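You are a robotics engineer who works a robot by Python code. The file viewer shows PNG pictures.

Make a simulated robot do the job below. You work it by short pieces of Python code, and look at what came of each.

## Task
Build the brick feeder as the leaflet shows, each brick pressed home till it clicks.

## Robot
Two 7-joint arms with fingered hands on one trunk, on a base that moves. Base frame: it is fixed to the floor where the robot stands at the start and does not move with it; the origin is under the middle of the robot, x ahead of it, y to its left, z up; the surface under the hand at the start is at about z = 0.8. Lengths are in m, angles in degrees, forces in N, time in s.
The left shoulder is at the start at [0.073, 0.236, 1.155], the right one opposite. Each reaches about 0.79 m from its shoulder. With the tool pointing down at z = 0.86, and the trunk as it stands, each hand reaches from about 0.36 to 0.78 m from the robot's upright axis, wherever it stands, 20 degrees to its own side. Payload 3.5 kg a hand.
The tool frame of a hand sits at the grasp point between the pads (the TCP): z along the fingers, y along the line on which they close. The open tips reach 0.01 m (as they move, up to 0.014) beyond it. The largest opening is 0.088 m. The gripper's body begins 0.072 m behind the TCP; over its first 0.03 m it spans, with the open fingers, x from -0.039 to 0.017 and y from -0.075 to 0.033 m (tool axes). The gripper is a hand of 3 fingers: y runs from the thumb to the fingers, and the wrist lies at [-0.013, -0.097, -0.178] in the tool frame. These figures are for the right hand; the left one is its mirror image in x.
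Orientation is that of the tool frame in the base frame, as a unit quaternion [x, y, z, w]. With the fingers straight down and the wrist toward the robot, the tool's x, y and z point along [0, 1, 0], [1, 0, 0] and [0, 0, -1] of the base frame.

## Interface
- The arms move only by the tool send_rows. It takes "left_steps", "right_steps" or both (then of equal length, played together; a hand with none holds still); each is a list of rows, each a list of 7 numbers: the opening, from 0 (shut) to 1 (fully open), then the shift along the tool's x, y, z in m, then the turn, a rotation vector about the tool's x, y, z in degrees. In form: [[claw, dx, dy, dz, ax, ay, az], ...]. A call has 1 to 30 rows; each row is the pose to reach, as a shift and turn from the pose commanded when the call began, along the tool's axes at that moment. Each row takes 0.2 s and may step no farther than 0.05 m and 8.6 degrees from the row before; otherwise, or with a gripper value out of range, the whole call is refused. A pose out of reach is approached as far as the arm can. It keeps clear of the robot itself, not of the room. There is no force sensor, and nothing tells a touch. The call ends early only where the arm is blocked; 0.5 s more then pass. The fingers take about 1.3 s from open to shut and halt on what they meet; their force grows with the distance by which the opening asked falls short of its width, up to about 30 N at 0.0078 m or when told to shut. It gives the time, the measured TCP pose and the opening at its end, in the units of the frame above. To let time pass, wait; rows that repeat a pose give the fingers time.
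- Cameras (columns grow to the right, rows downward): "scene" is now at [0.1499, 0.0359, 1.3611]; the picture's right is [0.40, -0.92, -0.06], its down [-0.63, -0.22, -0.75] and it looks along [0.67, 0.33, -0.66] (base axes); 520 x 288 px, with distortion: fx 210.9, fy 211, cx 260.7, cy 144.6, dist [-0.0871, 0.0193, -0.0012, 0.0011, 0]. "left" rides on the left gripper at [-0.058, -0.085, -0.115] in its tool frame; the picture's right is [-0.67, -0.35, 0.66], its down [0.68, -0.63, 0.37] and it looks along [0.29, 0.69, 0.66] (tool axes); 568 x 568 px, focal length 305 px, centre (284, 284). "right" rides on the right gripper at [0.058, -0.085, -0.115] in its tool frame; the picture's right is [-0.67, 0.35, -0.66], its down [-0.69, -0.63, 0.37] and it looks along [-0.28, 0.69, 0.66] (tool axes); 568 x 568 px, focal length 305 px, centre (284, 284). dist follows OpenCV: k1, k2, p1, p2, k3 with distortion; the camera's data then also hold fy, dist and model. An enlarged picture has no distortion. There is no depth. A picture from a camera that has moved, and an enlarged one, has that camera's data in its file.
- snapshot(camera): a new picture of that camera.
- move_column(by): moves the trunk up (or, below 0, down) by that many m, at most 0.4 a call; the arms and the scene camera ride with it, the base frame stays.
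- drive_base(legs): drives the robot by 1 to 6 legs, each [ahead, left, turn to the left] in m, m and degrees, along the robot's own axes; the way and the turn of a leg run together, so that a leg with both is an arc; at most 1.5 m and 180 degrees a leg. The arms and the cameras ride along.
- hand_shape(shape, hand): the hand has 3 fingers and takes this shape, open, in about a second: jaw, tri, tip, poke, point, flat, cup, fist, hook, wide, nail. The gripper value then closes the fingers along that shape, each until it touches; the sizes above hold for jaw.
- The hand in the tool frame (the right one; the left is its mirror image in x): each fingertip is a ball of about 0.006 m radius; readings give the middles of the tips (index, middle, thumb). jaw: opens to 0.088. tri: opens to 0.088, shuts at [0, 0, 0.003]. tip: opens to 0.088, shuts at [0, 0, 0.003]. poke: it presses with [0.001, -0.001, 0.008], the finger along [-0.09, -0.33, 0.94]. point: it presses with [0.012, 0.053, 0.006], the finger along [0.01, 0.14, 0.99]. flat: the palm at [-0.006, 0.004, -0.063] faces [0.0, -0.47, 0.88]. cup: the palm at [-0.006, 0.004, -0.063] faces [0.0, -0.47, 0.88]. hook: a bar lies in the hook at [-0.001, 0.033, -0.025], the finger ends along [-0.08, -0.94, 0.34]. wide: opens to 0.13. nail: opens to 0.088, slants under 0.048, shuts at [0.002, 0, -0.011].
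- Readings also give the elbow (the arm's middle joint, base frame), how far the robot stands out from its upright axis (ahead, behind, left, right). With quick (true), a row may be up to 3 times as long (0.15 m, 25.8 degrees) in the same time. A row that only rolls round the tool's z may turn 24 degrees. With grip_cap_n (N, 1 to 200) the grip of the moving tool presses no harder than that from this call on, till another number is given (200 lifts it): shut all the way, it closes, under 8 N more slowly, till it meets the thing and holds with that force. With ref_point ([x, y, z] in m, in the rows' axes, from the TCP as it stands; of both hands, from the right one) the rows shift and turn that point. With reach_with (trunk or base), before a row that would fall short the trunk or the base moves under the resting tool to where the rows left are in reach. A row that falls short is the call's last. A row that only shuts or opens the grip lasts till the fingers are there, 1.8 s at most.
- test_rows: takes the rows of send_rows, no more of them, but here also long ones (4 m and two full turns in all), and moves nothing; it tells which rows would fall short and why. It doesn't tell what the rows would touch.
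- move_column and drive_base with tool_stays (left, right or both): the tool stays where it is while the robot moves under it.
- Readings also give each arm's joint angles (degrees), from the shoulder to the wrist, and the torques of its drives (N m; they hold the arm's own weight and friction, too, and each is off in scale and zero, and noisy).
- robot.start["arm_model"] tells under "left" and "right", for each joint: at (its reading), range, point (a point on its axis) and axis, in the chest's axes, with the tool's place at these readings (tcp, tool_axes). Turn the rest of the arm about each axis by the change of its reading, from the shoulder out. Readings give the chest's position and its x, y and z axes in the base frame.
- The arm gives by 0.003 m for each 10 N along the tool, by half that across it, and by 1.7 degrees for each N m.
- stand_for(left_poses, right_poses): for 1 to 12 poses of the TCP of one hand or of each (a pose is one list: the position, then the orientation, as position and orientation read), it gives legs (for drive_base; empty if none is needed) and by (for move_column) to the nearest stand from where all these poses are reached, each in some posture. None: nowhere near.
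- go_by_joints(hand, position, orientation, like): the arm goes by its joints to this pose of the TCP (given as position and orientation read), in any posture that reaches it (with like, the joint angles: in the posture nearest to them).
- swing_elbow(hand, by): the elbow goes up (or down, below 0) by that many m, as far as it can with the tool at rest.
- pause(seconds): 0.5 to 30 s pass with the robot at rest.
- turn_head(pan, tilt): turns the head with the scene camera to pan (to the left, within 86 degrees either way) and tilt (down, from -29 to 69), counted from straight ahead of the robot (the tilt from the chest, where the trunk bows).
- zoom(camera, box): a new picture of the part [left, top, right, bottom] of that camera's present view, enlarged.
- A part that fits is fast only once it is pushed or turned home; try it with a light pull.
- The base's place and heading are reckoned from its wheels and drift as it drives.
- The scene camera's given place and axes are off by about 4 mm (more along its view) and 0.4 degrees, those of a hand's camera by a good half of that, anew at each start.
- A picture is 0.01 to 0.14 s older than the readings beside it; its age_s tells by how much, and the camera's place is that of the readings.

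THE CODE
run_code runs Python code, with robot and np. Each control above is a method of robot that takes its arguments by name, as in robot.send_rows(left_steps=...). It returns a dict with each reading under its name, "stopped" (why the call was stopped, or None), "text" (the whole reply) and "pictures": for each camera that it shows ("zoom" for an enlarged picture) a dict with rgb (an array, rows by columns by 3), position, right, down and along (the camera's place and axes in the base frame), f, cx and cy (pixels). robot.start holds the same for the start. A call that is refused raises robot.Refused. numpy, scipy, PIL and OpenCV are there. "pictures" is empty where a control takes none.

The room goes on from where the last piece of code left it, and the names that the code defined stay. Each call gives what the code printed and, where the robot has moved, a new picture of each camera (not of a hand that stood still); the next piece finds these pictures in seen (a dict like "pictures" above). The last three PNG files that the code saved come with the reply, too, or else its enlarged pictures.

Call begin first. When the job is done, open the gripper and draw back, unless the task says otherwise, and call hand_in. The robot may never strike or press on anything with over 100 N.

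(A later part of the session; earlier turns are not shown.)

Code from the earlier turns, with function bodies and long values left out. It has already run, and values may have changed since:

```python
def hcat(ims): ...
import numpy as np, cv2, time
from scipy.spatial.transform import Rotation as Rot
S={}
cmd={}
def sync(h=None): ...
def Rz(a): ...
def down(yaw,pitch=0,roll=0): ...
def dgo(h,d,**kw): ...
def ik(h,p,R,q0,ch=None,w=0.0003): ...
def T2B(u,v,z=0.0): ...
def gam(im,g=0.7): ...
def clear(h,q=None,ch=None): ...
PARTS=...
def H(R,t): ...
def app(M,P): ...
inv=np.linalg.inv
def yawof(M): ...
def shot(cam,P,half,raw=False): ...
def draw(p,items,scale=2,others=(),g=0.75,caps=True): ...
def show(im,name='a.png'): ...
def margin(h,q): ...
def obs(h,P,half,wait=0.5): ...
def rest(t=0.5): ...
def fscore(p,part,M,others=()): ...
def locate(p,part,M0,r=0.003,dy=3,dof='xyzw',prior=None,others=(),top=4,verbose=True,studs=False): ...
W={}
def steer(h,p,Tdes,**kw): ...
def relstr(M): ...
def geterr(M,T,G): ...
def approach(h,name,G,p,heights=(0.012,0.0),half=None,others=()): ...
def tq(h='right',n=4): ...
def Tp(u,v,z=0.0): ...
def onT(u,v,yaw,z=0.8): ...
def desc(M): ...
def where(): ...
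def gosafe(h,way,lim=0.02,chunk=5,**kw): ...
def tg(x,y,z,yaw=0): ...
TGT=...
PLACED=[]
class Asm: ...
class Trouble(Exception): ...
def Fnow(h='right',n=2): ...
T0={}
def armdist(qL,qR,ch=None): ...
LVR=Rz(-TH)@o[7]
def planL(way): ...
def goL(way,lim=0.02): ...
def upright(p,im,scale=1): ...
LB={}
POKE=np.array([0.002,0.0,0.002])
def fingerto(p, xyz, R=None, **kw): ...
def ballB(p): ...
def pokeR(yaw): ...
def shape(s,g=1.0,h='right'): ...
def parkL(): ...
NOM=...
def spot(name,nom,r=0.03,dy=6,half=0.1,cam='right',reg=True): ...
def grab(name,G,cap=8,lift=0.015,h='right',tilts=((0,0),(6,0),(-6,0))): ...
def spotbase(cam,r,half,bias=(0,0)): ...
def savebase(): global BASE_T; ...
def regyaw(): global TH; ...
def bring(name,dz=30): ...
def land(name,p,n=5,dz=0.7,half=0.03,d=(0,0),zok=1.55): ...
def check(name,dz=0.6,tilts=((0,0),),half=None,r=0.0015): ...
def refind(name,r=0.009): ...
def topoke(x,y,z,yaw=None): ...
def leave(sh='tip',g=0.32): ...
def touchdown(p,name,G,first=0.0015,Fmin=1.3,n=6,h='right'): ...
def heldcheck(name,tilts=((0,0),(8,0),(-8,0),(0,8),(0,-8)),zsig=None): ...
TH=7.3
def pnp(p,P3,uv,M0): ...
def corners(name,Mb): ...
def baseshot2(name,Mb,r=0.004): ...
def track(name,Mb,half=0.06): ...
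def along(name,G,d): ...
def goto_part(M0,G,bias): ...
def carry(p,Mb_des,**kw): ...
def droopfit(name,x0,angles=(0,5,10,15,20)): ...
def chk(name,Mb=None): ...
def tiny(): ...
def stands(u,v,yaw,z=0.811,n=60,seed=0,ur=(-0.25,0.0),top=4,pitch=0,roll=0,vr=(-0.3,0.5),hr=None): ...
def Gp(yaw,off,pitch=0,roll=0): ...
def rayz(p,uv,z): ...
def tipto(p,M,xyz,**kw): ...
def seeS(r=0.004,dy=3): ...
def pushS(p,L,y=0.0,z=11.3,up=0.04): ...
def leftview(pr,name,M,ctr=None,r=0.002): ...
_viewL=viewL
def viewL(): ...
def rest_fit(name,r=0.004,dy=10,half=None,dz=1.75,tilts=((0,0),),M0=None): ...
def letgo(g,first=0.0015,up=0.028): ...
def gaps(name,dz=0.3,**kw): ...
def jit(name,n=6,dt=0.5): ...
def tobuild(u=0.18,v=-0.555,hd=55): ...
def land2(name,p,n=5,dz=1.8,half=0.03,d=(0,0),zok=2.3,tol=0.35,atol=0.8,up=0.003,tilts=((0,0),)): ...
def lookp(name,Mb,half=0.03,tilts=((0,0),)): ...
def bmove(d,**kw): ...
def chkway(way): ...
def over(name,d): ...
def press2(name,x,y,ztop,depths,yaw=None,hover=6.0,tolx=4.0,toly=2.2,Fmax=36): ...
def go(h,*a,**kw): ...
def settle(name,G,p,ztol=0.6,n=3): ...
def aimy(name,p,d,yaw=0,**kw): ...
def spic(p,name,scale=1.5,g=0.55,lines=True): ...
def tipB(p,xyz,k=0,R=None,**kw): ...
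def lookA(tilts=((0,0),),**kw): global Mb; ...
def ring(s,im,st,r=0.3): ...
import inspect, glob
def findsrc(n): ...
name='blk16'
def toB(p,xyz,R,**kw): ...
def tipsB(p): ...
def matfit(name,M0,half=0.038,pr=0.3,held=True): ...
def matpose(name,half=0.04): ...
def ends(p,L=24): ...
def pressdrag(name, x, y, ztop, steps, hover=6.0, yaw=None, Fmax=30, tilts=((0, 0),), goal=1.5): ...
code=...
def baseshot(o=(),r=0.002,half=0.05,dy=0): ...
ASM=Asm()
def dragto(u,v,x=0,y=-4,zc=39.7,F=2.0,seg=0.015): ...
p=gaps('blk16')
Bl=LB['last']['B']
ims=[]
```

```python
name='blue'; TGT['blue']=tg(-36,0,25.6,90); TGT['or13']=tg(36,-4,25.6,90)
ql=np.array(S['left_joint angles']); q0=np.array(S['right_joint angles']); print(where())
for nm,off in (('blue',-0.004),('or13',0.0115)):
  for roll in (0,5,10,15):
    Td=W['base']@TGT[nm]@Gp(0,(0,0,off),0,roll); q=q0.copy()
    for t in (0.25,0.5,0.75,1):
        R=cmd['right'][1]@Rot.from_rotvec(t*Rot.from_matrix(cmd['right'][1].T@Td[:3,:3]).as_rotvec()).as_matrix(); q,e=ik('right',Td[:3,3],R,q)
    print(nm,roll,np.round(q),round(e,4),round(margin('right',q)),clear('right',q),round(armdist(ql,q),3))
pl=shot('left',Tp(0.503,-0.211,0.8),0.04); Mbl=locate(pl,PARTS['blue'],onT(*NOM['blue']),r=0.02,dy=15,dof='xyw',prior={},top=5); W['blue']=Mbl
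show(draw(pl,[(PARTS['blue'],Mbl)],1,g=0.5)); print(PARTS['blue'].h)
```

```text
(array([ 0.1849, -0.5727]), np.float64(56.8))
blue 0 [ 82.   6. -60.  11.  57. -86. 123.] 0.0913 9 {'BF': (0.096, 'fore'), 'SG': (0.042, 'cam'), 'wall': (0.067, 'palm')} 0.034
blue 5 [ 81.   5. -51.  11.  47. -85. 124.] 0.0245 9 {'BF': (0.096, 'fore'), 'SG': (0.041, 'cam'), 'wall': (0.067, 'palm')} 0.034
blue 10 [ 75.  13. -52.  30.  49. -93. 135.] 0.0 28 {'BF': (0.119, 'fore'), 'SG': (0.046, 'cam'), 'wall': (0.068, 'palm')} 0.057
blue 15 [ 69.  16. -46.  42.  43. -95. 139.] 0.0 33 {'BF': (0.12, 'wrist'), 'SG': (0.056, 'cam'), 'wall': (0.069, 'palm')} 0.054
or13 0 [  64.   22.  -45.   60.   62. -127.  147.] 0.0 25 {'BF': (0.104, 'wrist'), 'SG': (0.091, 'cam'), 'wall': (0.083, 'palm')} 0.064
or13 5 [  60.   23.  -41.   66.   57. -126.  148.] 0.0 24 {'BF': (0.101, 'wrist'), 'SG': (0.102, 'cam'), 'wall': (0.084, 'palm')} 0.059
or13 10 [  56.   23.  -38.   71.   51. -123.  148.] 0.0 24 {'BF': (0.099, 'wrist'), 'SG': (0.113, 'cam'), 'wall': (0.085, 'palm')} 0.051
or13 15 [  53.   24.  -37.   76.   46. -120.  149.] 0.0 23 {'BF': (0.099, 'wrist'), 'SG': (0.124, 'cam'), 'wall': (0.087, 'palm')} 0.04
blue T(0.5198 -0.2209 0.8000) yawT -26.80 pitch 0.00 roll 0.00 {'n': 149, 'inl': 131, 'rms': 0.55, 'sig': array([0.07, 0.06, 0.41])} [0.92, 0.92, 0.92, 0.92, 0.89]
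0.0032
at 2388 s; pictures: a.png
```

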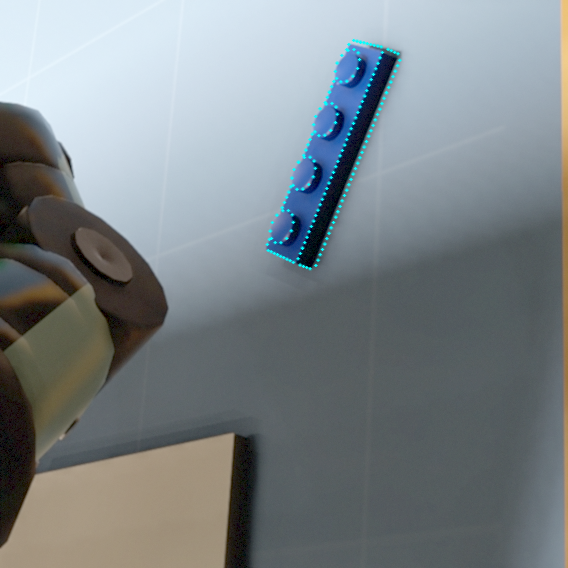

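```python
P=cmd['right'][0].copy(); gosafe('right',[(P+[0,0,0.03],None)])
ok=parkL(); print(ok)
R=pokeR(TH+75); Pb=W['blue'][:3,3]
way=[(Pb+[0,0,0.09]-R@POKE,R),(Pb+[0,0,0.04]-R@POKE,None)]
m=chkway(way)
if ok and m>0.03 and gosafe('right',way):
    p=obs('right',Pb,0.045); W[name]=locate(p,PARTS[name],W[name],r=0.008,dy=5,dof='xyw',prior={},top=5); show(draw(p,[(PARTS[name],W[name])],1,g=0.55))
```

```text
plan q [ 78.  59. -88.  84.  49. -18.  62.] err 0.0 {'SG': (0.109, 'palm'), 'wall': (0.055, 'wrist')}
arrived q [78.4, 59.9, -87.3, 85.4, 49.3, -18.8, 62.6] {'SG': (0.111, 'palm'), 'wall': (0.058, 'wrist')}
ikerr 0.000 leaf 0.092 table 0.096 arm 0.093 trunk 0.006 margin 10 [ 80. 114. -32. 125. 141. -92.  57.]
left arrived [63.9, 117.0, -17.6, 124.5, 142.3, -88.3, 54.3] [0.15  0.381 0.363]
True
armdist 0.363 margin 19 [ 53.  52. -73. 119.  20. -65. 102.]
plan q [ 53.  52. -73. 119.  20. -65. 102.] err 0.0 {'SG': (0.126, 'fing'), 'wall': (0.061, 'upper'), 'BF': (0.11, 'palm')}
plan q [ 53.  52. -73. 119.  20. -65. 102.] err 0.0 {'SG': (0.126, 'fing'), 'wall': (0.061, 'upper'), 'BF': (0.11, 'palm')}
arrived q [53.1, 52.8, -72.7, 120.1, 20.6, -66.4, 102.1] {'BF': (0.13, 'cam'), 'wall': (0.062, 'upper')}
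blue T(0.5202 -0.2190 0.8000) yawT -27.08 pitch 0.00 roll 0.00 {'n': 153, 'inl': 124, 'rms': 0.51, 'sig': array([0.07, 0.06, 0.4 ])} [0.93, 0.93, 0.93, 0.93, 0.93]
at 2403 s; pictures: scene, right, left, a.png
```

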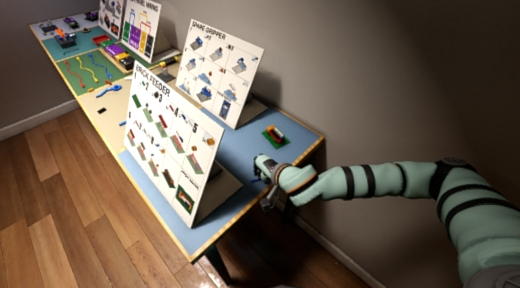

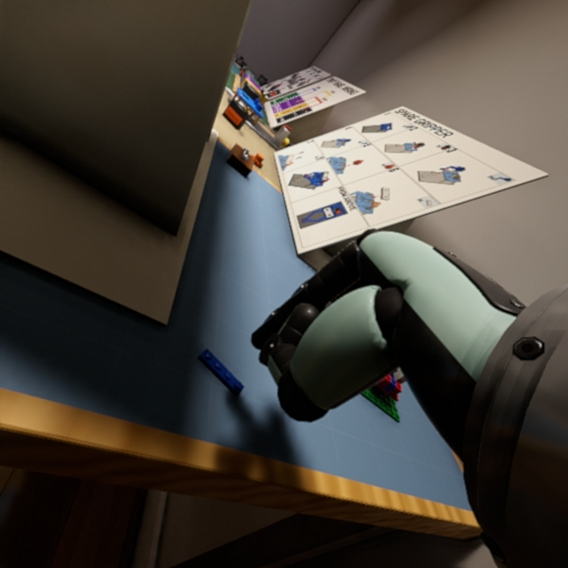

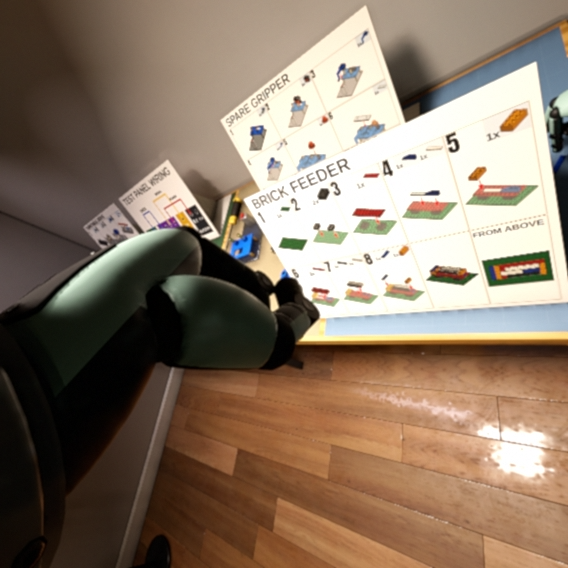

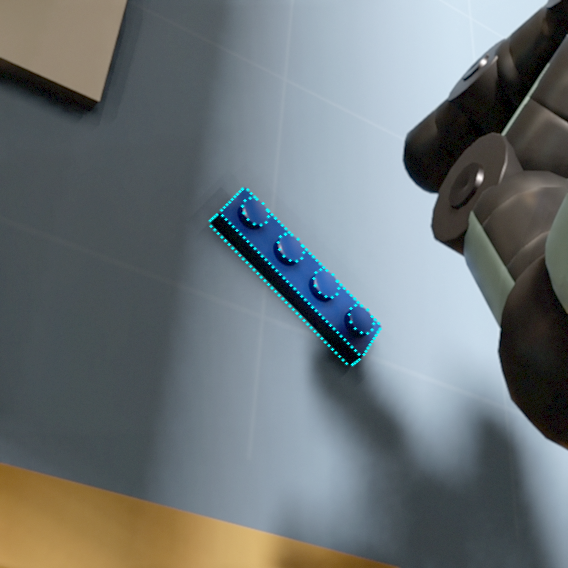

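```python
def ballto(p,xyz,M,R=None,**kw):
    T=p['tool'].copy()
    if R is not None: T[:3,:3]=R
    T[:3,3]=app(M,np.array(xyz)/1000.)-T[:3,:3]@POKE; kw.setdefault('step',0.008); return steer('right',p,T,**kw)
def seeblue(r=0.003,dy=4,M0=None):
    M0=W[name] if M0 is None else M0
    p=obs('right',M0[:3,3],0.035); W[name]=locate(p,PARTS[name],M0,r=r,dy=dy,dof='xyw',prior={},top=5,verbose=False)
    print('  ',desc(W[name]),'sc %.2f'%fscore(p,PARTS[name],W[name]),'ball',np.round(app(inv(W[name])@p['tool'],p['tips'][0])*1000,1)); return p
ballto(p,(0,0,20),W[name]); p=seeblue(); ballto(p,(0,0,12.5),W[name]); p=seeblue(); T0['right']=tq()
for i in range(8):
    dgo('right',[0,0,-0.0009]); f=Fnow(n=2)
    if f[2]<-1.2: break
print(i,f); p=seeblue(); ims=[draw(p,[(PARTS[name],W[name])],1,g=0.55)]
def dragstep(d,dyaw):
    R=Rz(dyaw)@cmd['right'][1]; c=cmd['right'][0]+cmd['right'][1]@POKE+d-R@POKE
    go('right',c,R,step=0.004,astep=2.5); M0=H(Rz(dyaw*0.7)@W[name][:3,:3],W[name][:3,3]+d*0.9); p=seeblue(0.005,10,M0); print('     F',Fnow(n=1)); return p
p=dragstep(T2B(0.013,0.009),5); ims.append(draw(p,[(PARTS[name],W[name])],1,g=0.55)); show(hcat(ims))
```

```text
T(0.5213 -0.2199 0.8000) yawT -27.26 pitch 0.00 roll 0.00 sc 0.86 ball [-2.4  0.3 20.5]
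   T(0.5206 -0.2188 0.8000) yawT -26.90 pitch 0.00 roll 0.00 sc 0.71 ball [-1.   0.7 11.2]
7 [ 0.2 -0.8  0. ]
   T(0.5238 -0.2220 0.8000) yawT -24.88 pitch 0.00 roll 0.00 sc 0.39 ball [-1.6  4.7  4.9]
   T(0.5381 -0.2160 0.8000) yawT -30.77 pitch 0.00 roll 0.00 sc 0.29 ball [-6.2  4.2  5.6]
     F [ 0.6  1.  -0.5]
at 2423 s; pictures: scene, right, a.png
```

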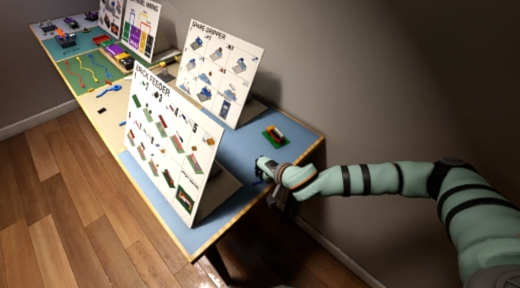

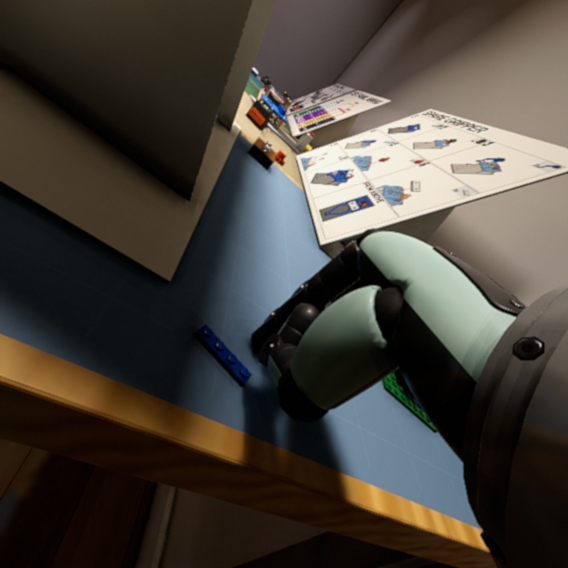

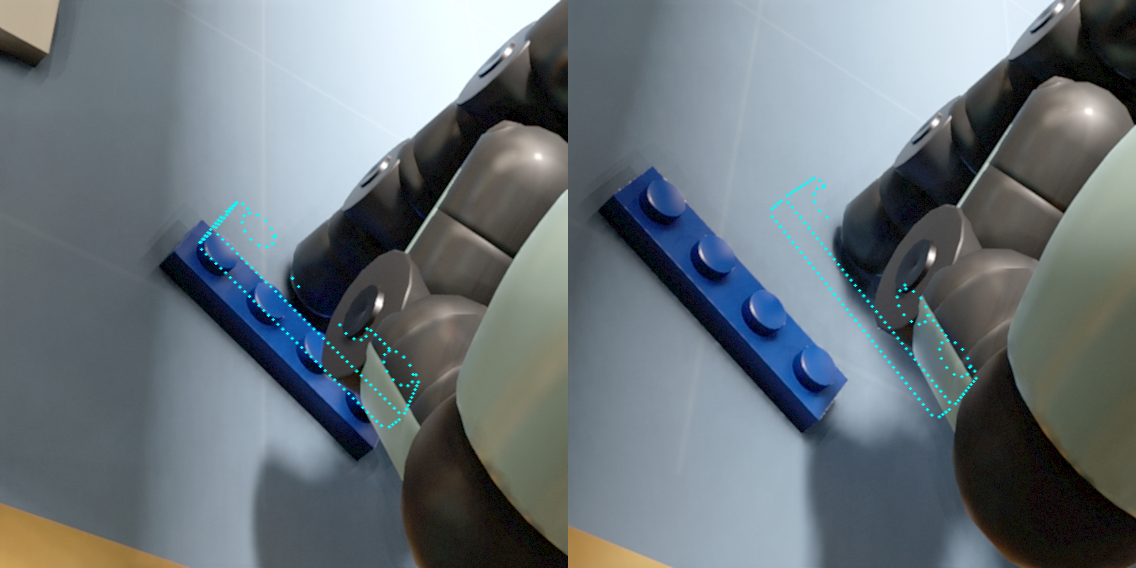

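```python
dgo('right',[0,0,0.04],step=0.008)
p=seeblue(0.015,10,onT(0.517,-0.228,-27))
shape('nail'); go('right',g=0.2,hold=2,grip_cap_n=5)
G=Gp(90,(0.0022,0,-0.004)); Td=W[name]@G
way=[(Td[:3,3]+[0,0,0.05],Td[:3,:3]),(Td[:3,3]+[0,0,0.025],None)]
chkway(way+[(Td[:3,3],None)])
if gosafe('right',way):
    p=seeblue(0.005,5); print(np.round(p['tips']*1000,1),p['w'])
    p=approach('right',name,G,p,(0.012,0.005)); show(draw(p,[(PARTS[name],W[name])],1,g=0.55))
```

```text
T(0.5171 -0.2299 0.8000) yawT -25.09 pitch 0.00 roll 0.00 sc 0.91 ball [ 7.2 26.6 44.8]
armdist 0.364 margin 27 [ 64.  45. -81. 110.  48. -81. 107.]
plan q [ 64.  45. -81. 110.  48. -81. 107.] err 0.0 {'BF': (0.078, 'wrist'), 'wall': (0.078, 'upper')}
plan q [ 66.  47. -79. 113.  53. -84. 108.] err 0.0 {'BF': (0.078, 'wrist'), 'wall': (0.078, 'upper')}
arrived q [65.5, 46.9, -78.2, 114.0, 52.8, -85.0, 107.6] {'BF': (0.08, 'wrist'), 'wall': (0.087, 'upper')}
   T(0.5180 -0.2292 0.8000) yawT -25.32 pitch 0.00 roll 0.00 sc 0.92 ball [ 0.1 13.6 31.3]
[[  1.7  15.1  -9.4]
 [ -7.1  -2.8 -39.1]
 [  2.2 -15.3 -10.6]] 0.0186
blue T(0.5178 -0.2291 0.7999) yawT -25.72 pitch 0.00 roll 0.00 {'n': 103, 'inl': 92, 'rms': 0.65, 'sig': array([0.22, 0.21, 0.37, 0.37])} [0.87, 0.87, 0.87]
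  dz 0.012 err mm [ 0.3  -0.29 10.85] deg [-0.01  0.15  0.32] {'BF': (0.088, 'wrist'), 'wall': (0.094, 'upper')}
blue T(0.5181 -0.2280 0.7998) yawT -25.57 pitch 0.00 roll 0.00 {'n': 118, 'inl': 111, 'rms': 0.65, 'sig': array([0.23, 0.19, 0.34, 0.24])} [0.88, 0.88, 0.88]
  dz 0.005 err mm [-1.48 -0.67  5.33] deg [-0.03  0.07  0.17] {'BF': (0.088, 'wrist'), 'wall': (0.097, 'upper')}
at 2434 s; pictures: scene, right, a.png
```

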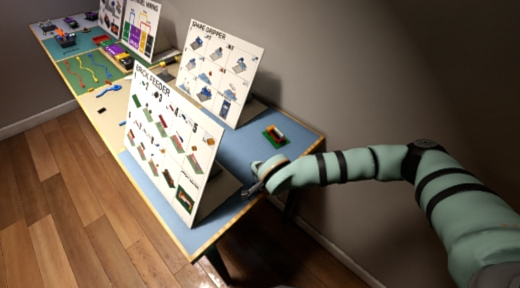

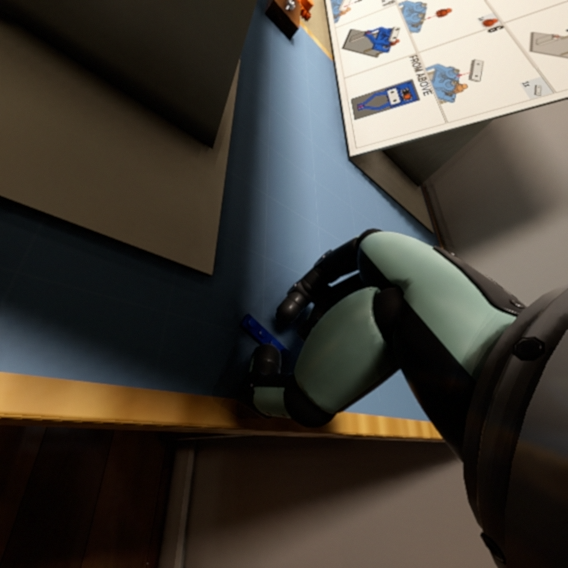

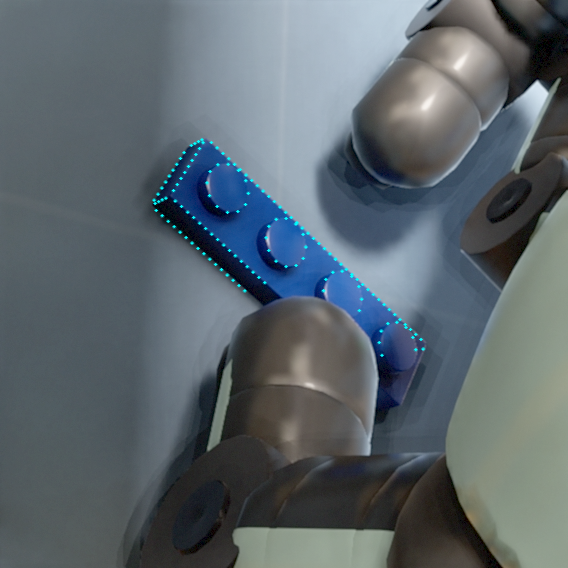

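```python
ok=touchdown(p,name,G); print(ok)
p=seeblue(0.002,2); print(relstr(geterr(W[name],p['tool'],G)))
p,s=grab(name,G,cap=4,lift=0.004)
```

```text
z 0.7981 cmd 0.7974 [ 0.1 -0.4  0.7] [0.0017, 0.0151, -0.0094] [0.0022, -0.0153, -0.0106]
   z 0.7977 cmd 0.7962 [ 0.1  0.5 -0.5] [0.0017, 0.0151, -0.0094] [0.0022, -0.0153, -0.0106]
   z 0.7958 cmd 0.7950 [ 0.5 -0.8 -0.2] [0.0026, 0.015, -0.0099] [0.0022, -0.0153, -0.0106]
   z 0.7954 cmd 0.7938 [-0.3 -0.5 -3.1] [0.0026, 0.015, -0.0099] [0.0022, -0.0153, -0.0106]
True
   T(0.5178 -0.2288 0.7998) yawT -25.58 pitch 0.00 roll 0.00 sc 0.91 ball [ 0.5 16.1  5.3]
mm [ 0.85  1.09 -0.58] deg [-0.07  0.02 -0.3 ]
closed w 0.0041 sc 0.87 mm [-1.46 -1.29  0.9 ] deg [-1.55 -0.15  0.4 ] tips in part [[0.9, 7.1, 5.6], [1.7, -8.9, 6.3]]
lifted w 0.0037 sc 0.77 mm [-2.09 -2.35  0.9 ] deg [-2.34 -1.7   4.91]
at 2445 s; pictures: scene, right, a.png
```

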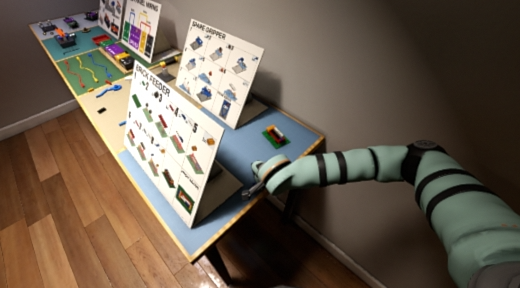

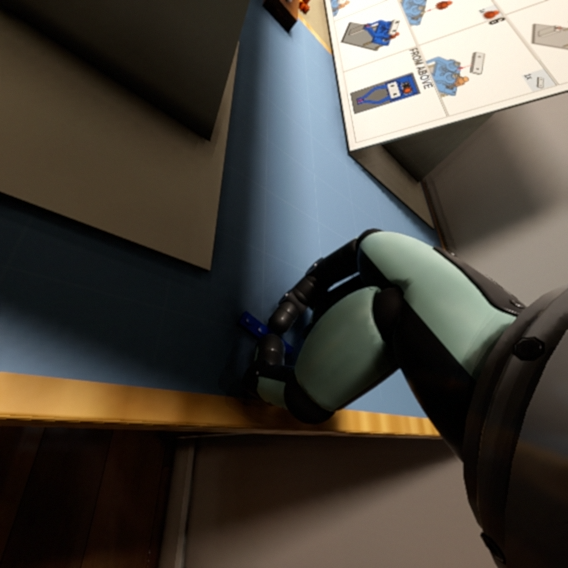

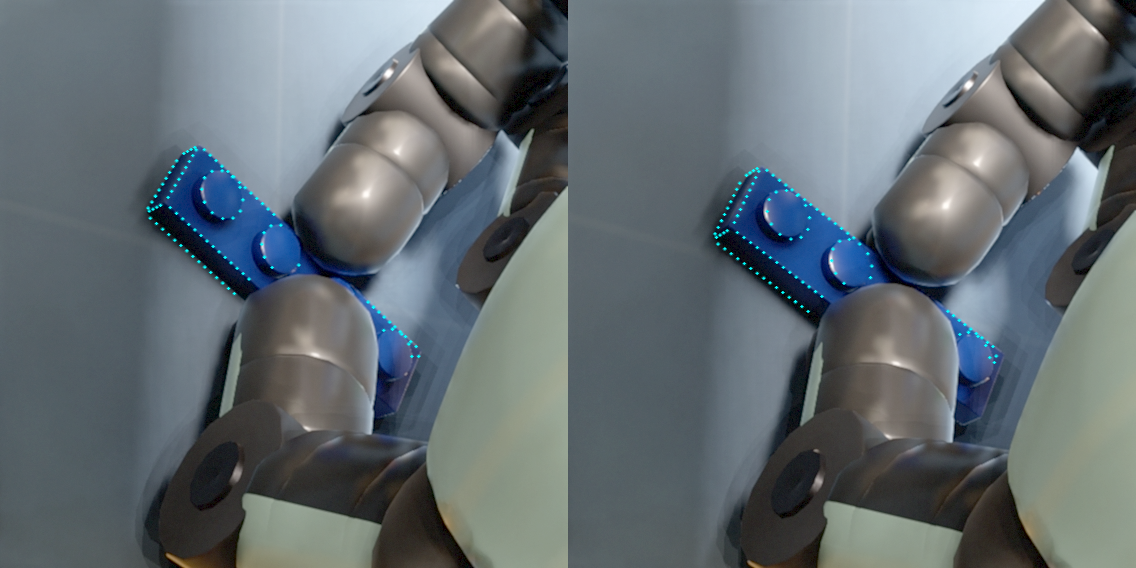

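```python
P0=cmd['right'][0].copy(); R0_=cmd['right'][1].copy(); P1=Tp(0.597,-0.168,P0[2]); 
way=[(P0*0.7+P1*0.3,Rz(5)@R0_),(P1,Rz(40)@R0_)]; chkway(way)
go('right',way=way[:1],step=0.008)
p,s=heldcheck(name,tilts=((0,0),)); i1=draw(p,[(PARTS[name],W[name])],1,g=0.55)
if s>0.6:
    go('right',way=way[1:],step=0.01,astep=5); p,s=heldcheck(name,tilts=((0,0),))
show(hcat([i1,draw(p,[(PARTS[name],W[name])],1,g=0.55)]))
```

```text
armdist 0.363 margin 40 [ 71.  47. -82.  81.  85. -36.  14.]
plan q [ 71.  47. -82.  81.  85. -36.  14.] err 0.0 {'BF': (0.096, 'wrist'), 'wall': (0.085, 'upper'), 'SG': (0.121, 'palm')}
held sc 0.87 T(0.5397 -0.2121 0.8026) yawT -17.75 pitch -5.47 roll -2.19 w 0.0037
held sc 0.85 T(0.5955 -0.1718 0.8024) yawT 11.57 pitch -2.73 roll 2.94 w 0.0032
at 2449 s; pictures: scene, right, a.png
```

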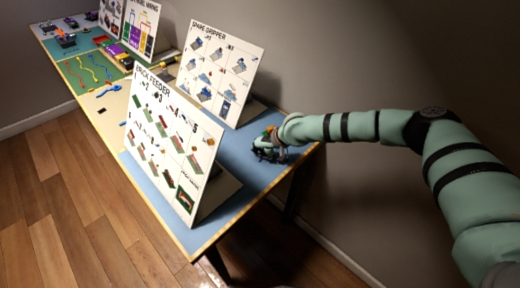

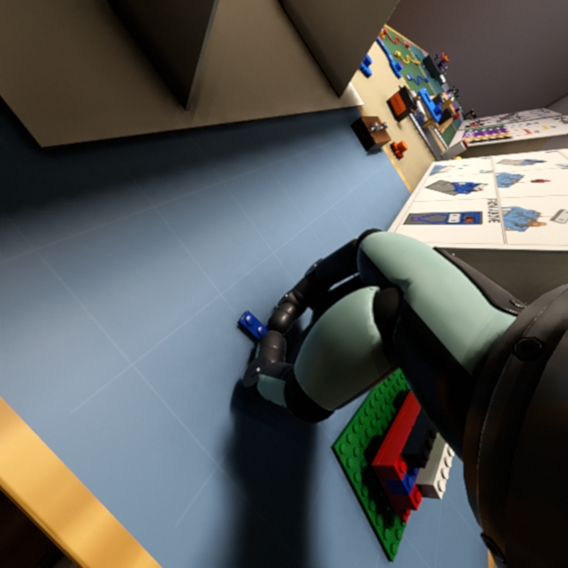

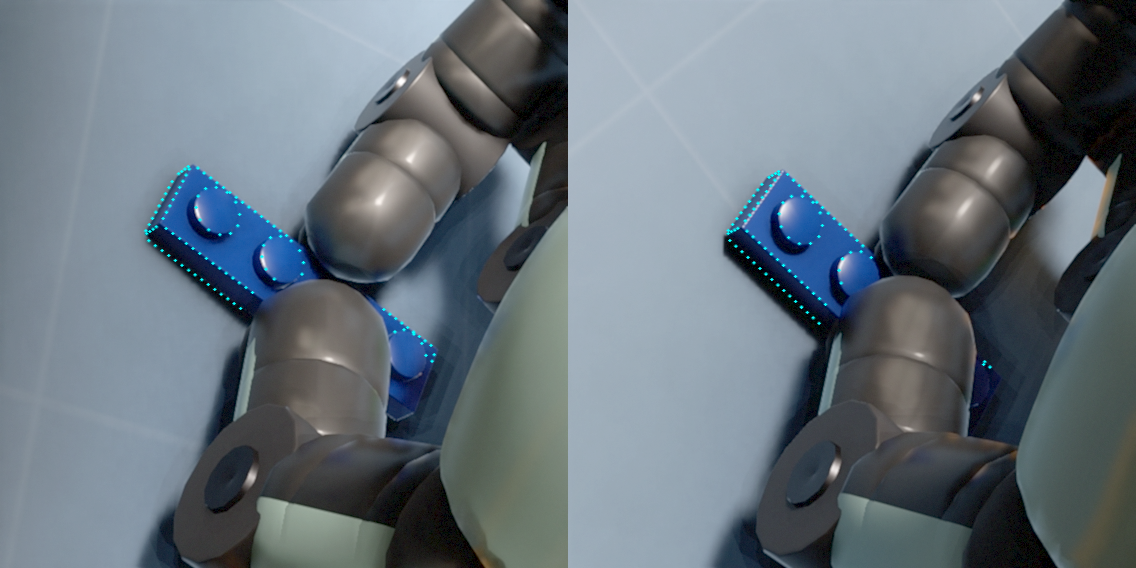

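```python
dgo('right',[0,0,-0.0012]); go('right',g=0.22,hold=3); rest(1.0)
p=seeblue(0.004,8,H(Rz(yawof(W[name])),[W[name][0,3],W[name][1,3],0.8])); i1=draw(p,[(PARTS[name],W[name])],1,g=0.55)
dgo('right',[0,0,0.005],step=0.002); p=seeblue(0.002,3); 
show(hcat([i1,draw(p,[(PARTS[name],W[name])],1,g=0.55)]))
```

```text
T(0.5984 -0.1765 0.8000) yawT 13.45 pitch 0.00 roll 0.00 sc 0.38 ball [ 0.3 25.1  8.1]
   T(0.6005 -0.1771 0.8000) yawT 9.32 pitch 0.00 roll 0.00 sc 0.92 ball [-3.8 24.3 13.7]
at 2454 s; pictures: scene, right, a.png
```

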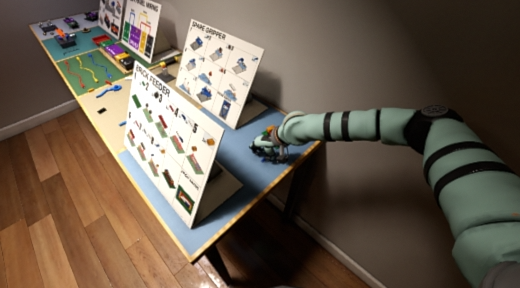

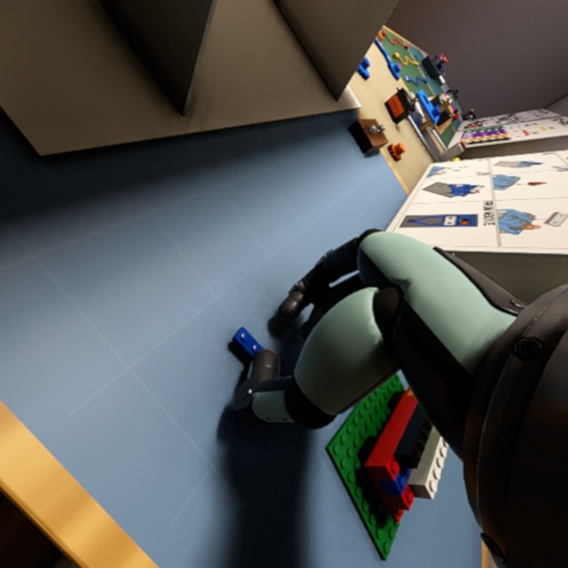

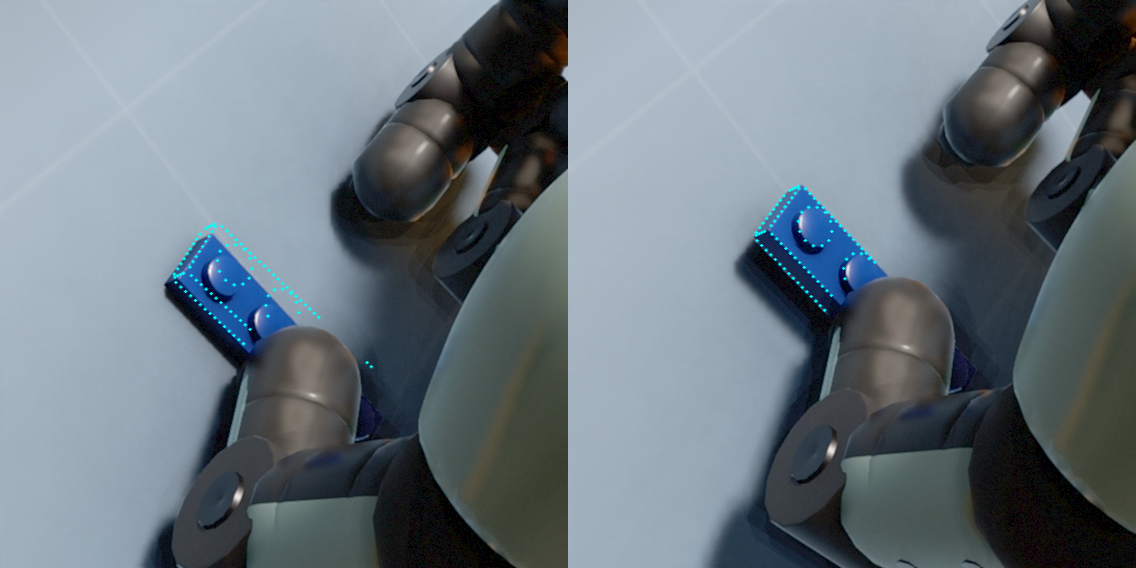

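```python
dgo('right',[0,0,-0.003],step=0.002); ims=[]
for i in range(4):
    rest(3.0); q=shot('right',W[name][:3,3],0.03); ims.append(cv2.resize(gam(q['rgb'],0.55),None,fx=0.8,fy=0.8,interpolation=cv2.INTER_AREA)); print(S['right_position'],np.round(np.array(S['right_fingertips'])[[0,2]]*1000,1).tolist())
c=shot('scene',W[name][:3,3],0.03)
show(hcat(ims))
```

```text
[0.534, -0.1002, 0.7999] [[1.7, 16.1, -11.7], [2.1, -18.3, -11.5]]
[0.534, -0.1002, 0.7999] [[1.7, 16.1, -11.7], [2.1, -18.3, -11.5]]
[0.534, -0.1002, 0.7999] [[1.7, 16.1, -11.7], [2.4, -18.2, -10.7]]
[0.534, -0.1002, 0.7999] [[1.7, 16.1, -11.7], [0.8, -17.1, -12.0]]
at 2467 s; pictures: scene, right, a.png
```

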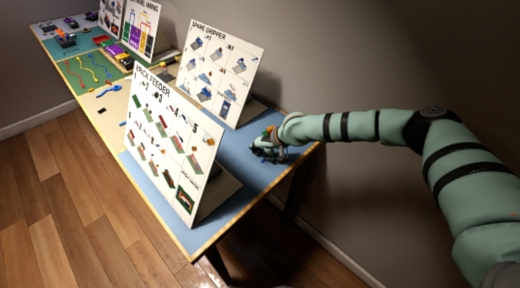

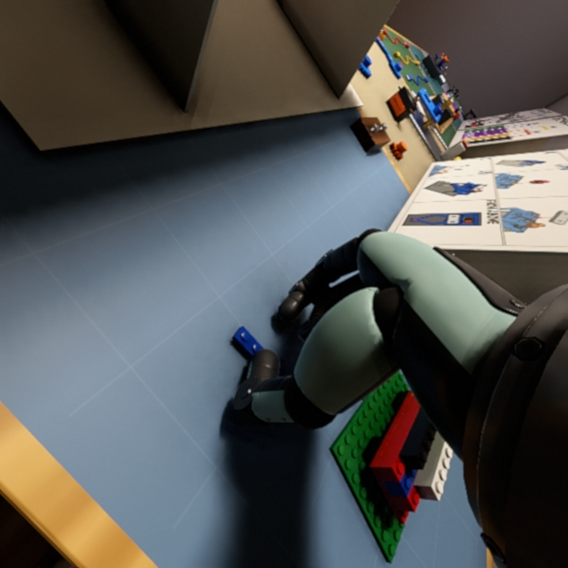

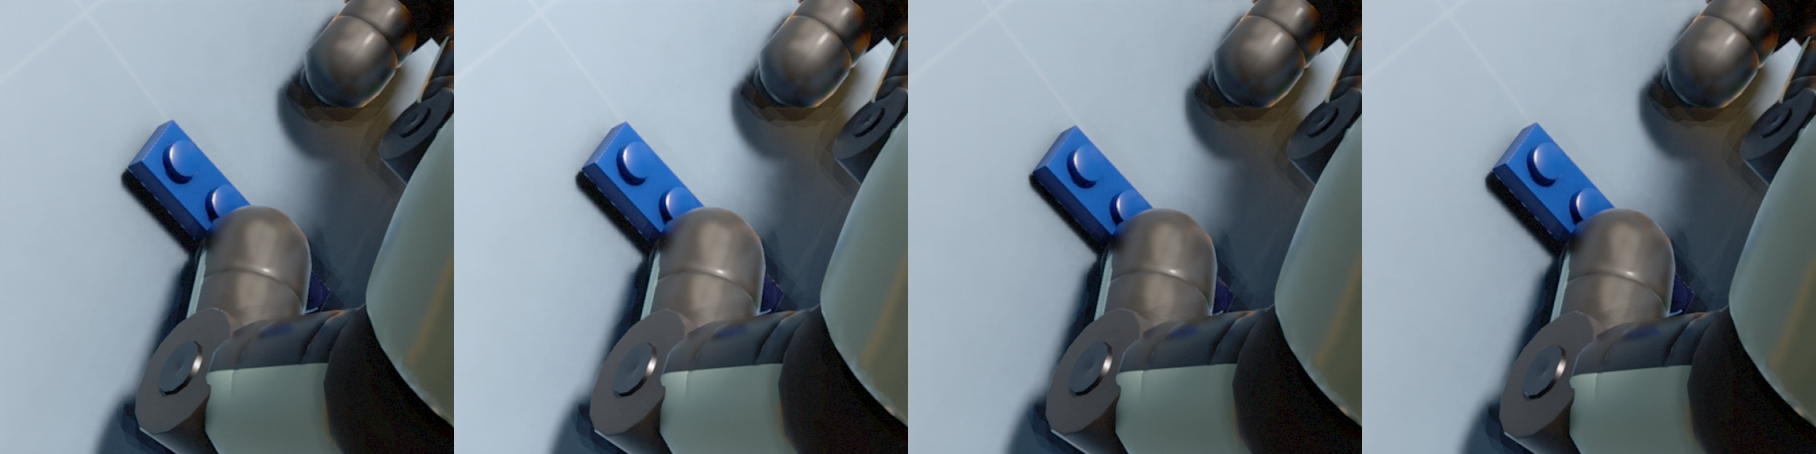

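```python
ims=[]; T0['right']=tq()
for g in (0.30,0.38):
    dgo('right',[0,0,0.002]); go('right',g=g,hold=2); rest(0.5)
    q=obs('right',W[name][:3,3],0.035); t=np.array(S['right_fingertips'])[[0,2]]; print(g,S['right_position'],np.round(t*1000,1).tolist(),'tip z',np.round(app(q['tool'],t)[:,2],4),Fnow(n=1))
    ims.append(gam(q['rgb'],0.55))
show(hcat(ims))
```

```text
0.3 [0.5343, -0.0989, 0.8001] [[1.6, 18.9, -10.9], [1.2, -21.9, -11.2]] tip z [0.8111 0.8115] [-0.1 -0.4  0.6]
0.38 [0.5351, -0.0997, 0.8044] [[1.3, 23.1, -11.5], [0.9, -24.3, -11.1]] tip z [0.8148 0.8145] [0.1 0.1 0. ]
at 2477 s; pictures: scene, right, a.png
```

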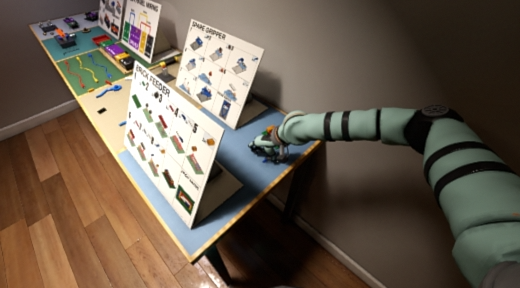

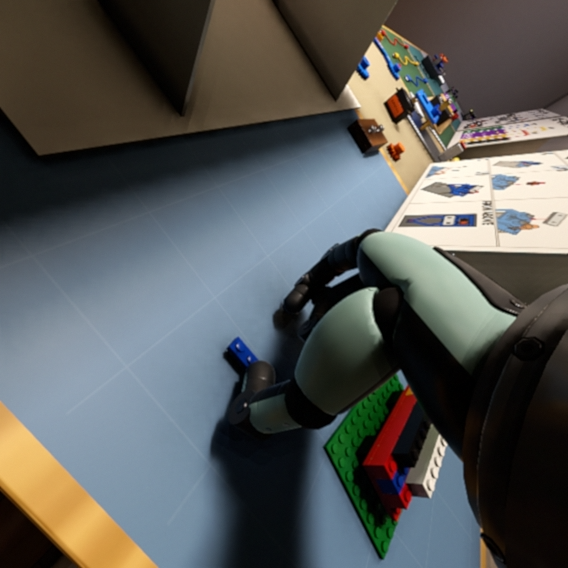

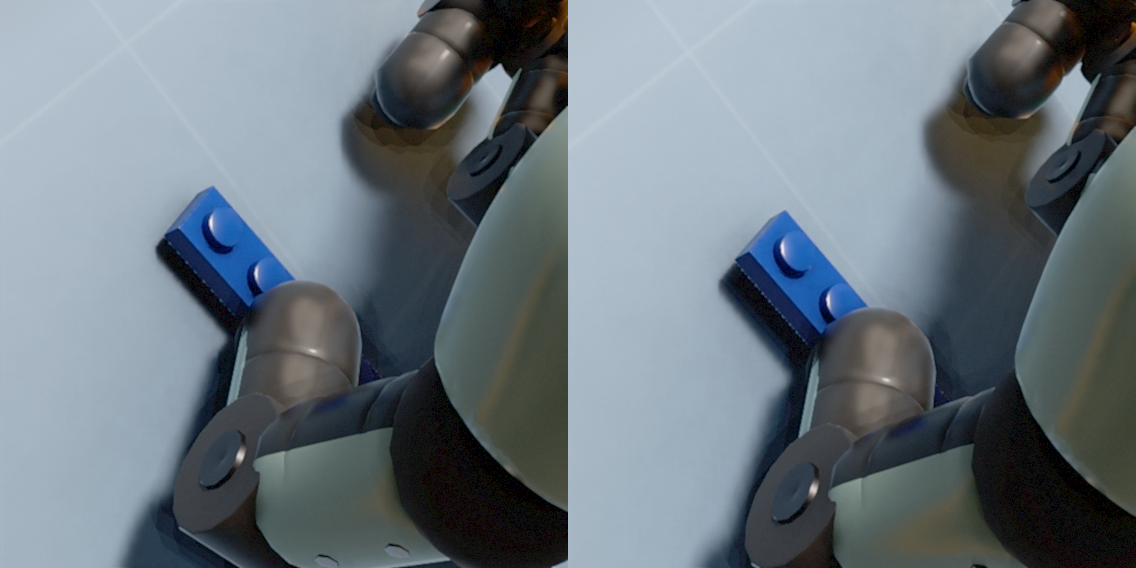

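```python
dgo('right',[0,0,-0.004],step=0.002)
import dis
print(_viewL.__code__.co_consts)
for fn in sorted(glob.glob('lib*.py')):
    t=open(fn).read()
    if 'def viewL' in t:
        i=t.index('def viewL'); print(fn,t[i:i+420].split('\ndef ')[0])
```

```text
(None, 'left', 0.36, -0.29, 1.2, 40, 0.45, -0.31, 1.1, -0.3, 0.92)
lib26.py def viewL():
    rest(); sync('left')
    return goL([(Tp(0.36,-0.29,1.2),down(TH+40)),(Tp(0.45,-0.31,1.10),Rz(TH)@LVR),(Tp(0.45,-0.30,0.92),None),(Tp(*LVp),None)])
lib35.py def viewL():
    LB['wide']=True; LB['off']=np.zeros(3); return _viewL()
at 2477 s; pictures: scene, right
```

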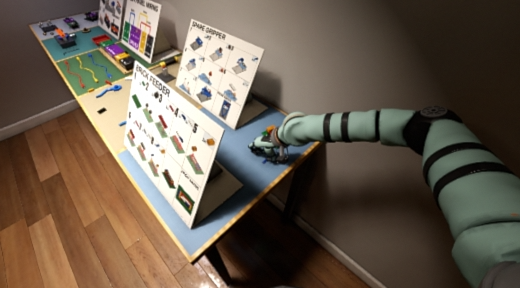

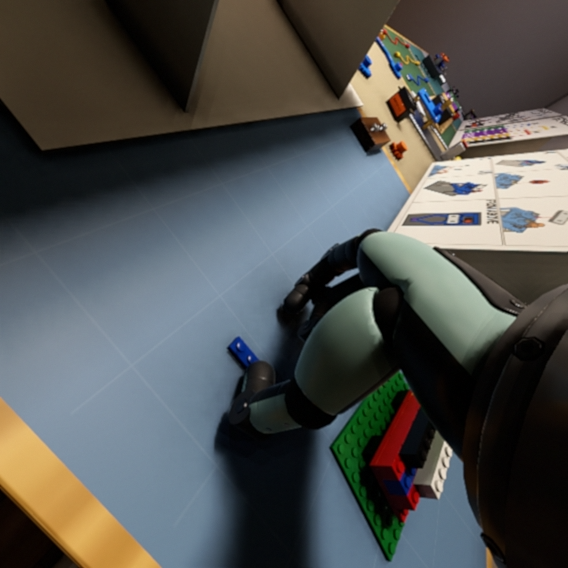

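```python
rest(); sync('left')
wayL=[(Tp(0.36,-0.29,1.2),down(TH+40)),(Tp(0.40,-0.32,1.10),Rz(TH)@LVR),(Tp(0.405,-0.315,0.92),None),(Tp(0.41,-0.31,0.868),None)]
rec=planL(wayL); print(np.round(rec[:,1:4].min(0),3))
if rec[:,3].min()>0.03:
    goL(wayL,lim=0.015)
    ql=shot('left',W[name][:3,3],0.03); q=obs('right',W[name][:3,3],0.035); show(hcat([gam(q['rgb'],0.55),upright(ql,gam(ql['rgb'],0.5))]))
```

```text
ikerr 0.000 leaf 0.080 table 0.083 arm 0.068 trunk -0.032 margin 10 [  98.   13. -105.  122.   76. -122.  160.]
[0.08  0.083 0.068]
ikerr 0.000 leaf 0.080 table 0.083 arm 0.068 trunk -0.032 margin 10 [  98.   13. -105.  122.   76. -122.  160.]
left arrived [95.6, 13.2, -103.5, 122.7, 76.8, -126.6, 160.7] [0.109 0.085 0.072]
at 2488 s; pictures: scene, left, a.png
```

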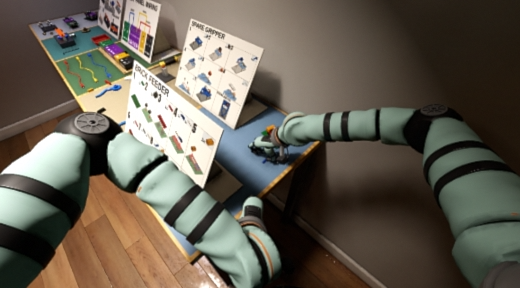

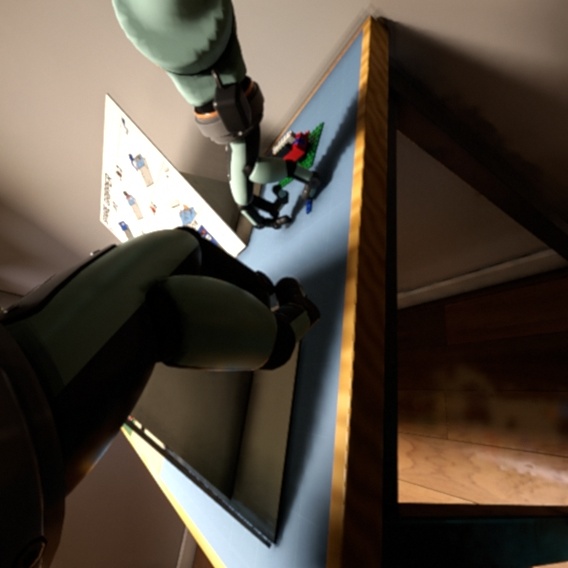

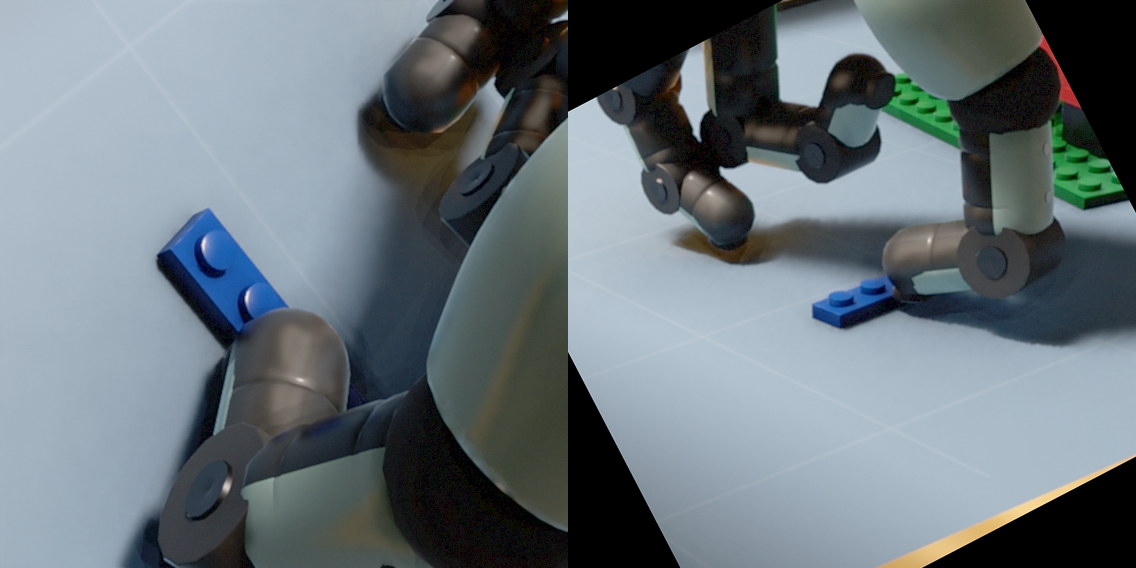

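```python
ctr=Tp(0.600,-0.185,0.803)
def sideL(c=None,h=0.02):
    ql=shot('left',ctr if c is None else c,h); return upright(ql,gam(ql['rgb'],0.5))
i0=sideL(); yv=cmd['right'][1][:,1]
dgo('right',-yv*0.005,step=0.002); rest(0.5); i1=sideL()
q=obs('right',ctr,0.035); show(hcat([i0,i1,gam(q['rgb'],0.55)]))
```

```text
at 2491 s; pictures: scene, right, a.png
```

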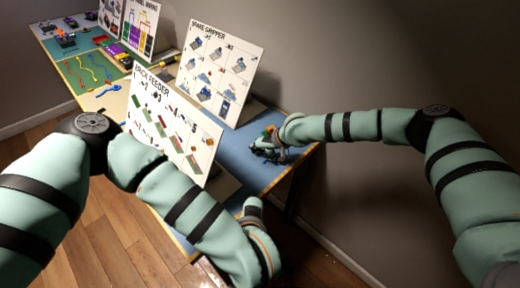

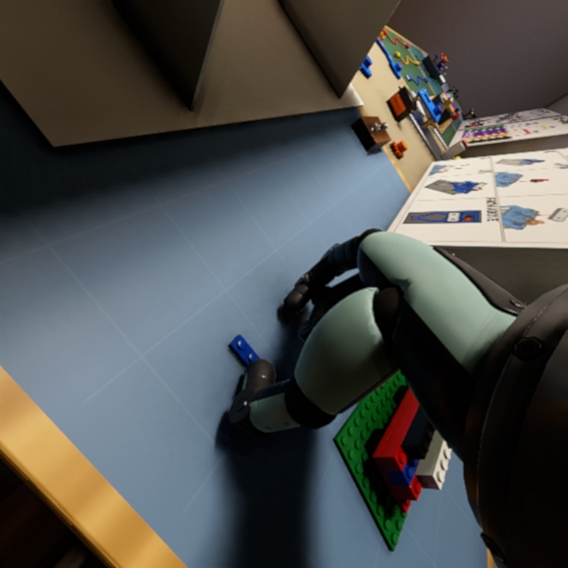

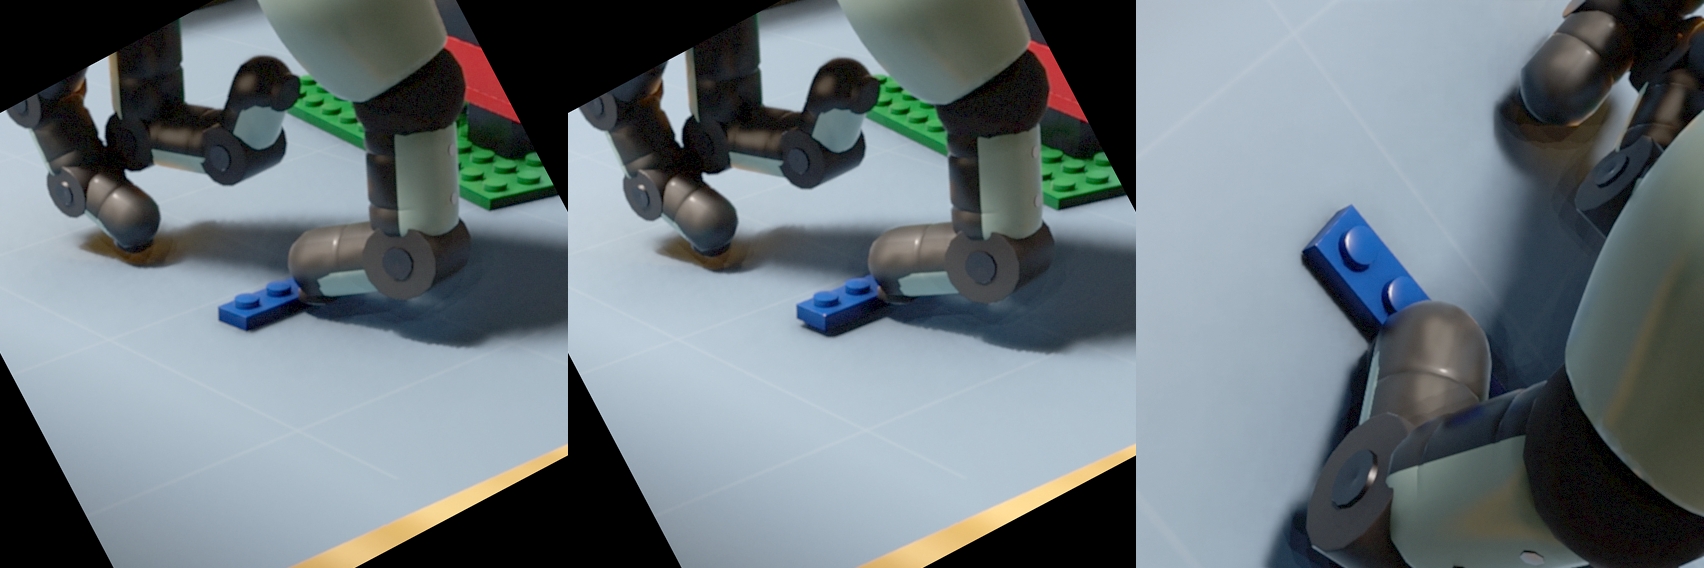

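```python
ims=[]; T0['right']=tq()
def thumbw():
    q=obs('right',ctr,0.035); t=np.array(S['right_fingertips'])[[0,2]]; return q,t,app(q['tool'],t)
q,t,tw0=thumbw(); print(np.round(tw0,4))
for g in (0.46,0.53,0.57,0.61):
    go('right',g=g,hold=1); q,t,tw=thumbw(); print(g,np.round(t*1000,1).tolist(),'tip z',np.round(tw[:,2],4),Fnow(n=1))
    d=tw0[1]-tw[1]; d[2]=max(d[2],0) if d[2]>0.0008 else 0
    dgo('right',d,step=0.003); ims.append(cv2.resize(sideL(),None,fx=0.8,fy=0.8,interpolation=cv2.INTER_AREA))
show(hcat(ims))
```

```text
[[ 0.5287 -0.0836  0.8109]
 [ 0.5419 -0.1294  0.8113]]
0.46 [[1.0, 25.7, -10.7], [0.2, -27.4, -10.9]] tip z [0.8101 0.8102] [ 0.3 -0.1 -0.2]
0.53 [[0.9, 30.1, -10.7], [0.0, -30.3, -11.6]] tip z [0.8105 0.8114] [0.1 0.  0.6]
0.57 [[0.4, 30.4, -9.8], [-0.2, -32.2, -10.5]] tip z [0.81   0.8108] [-0.4  0.3 -0.2]
0.61 [[-0.1, 32.2, -6.9], [0.4, -31.9, -8.0]] tip z [0.8088 0.8101] [-0.  -0.5 -0.8]
at 2504 s; pictures: scene, right, a.png
```

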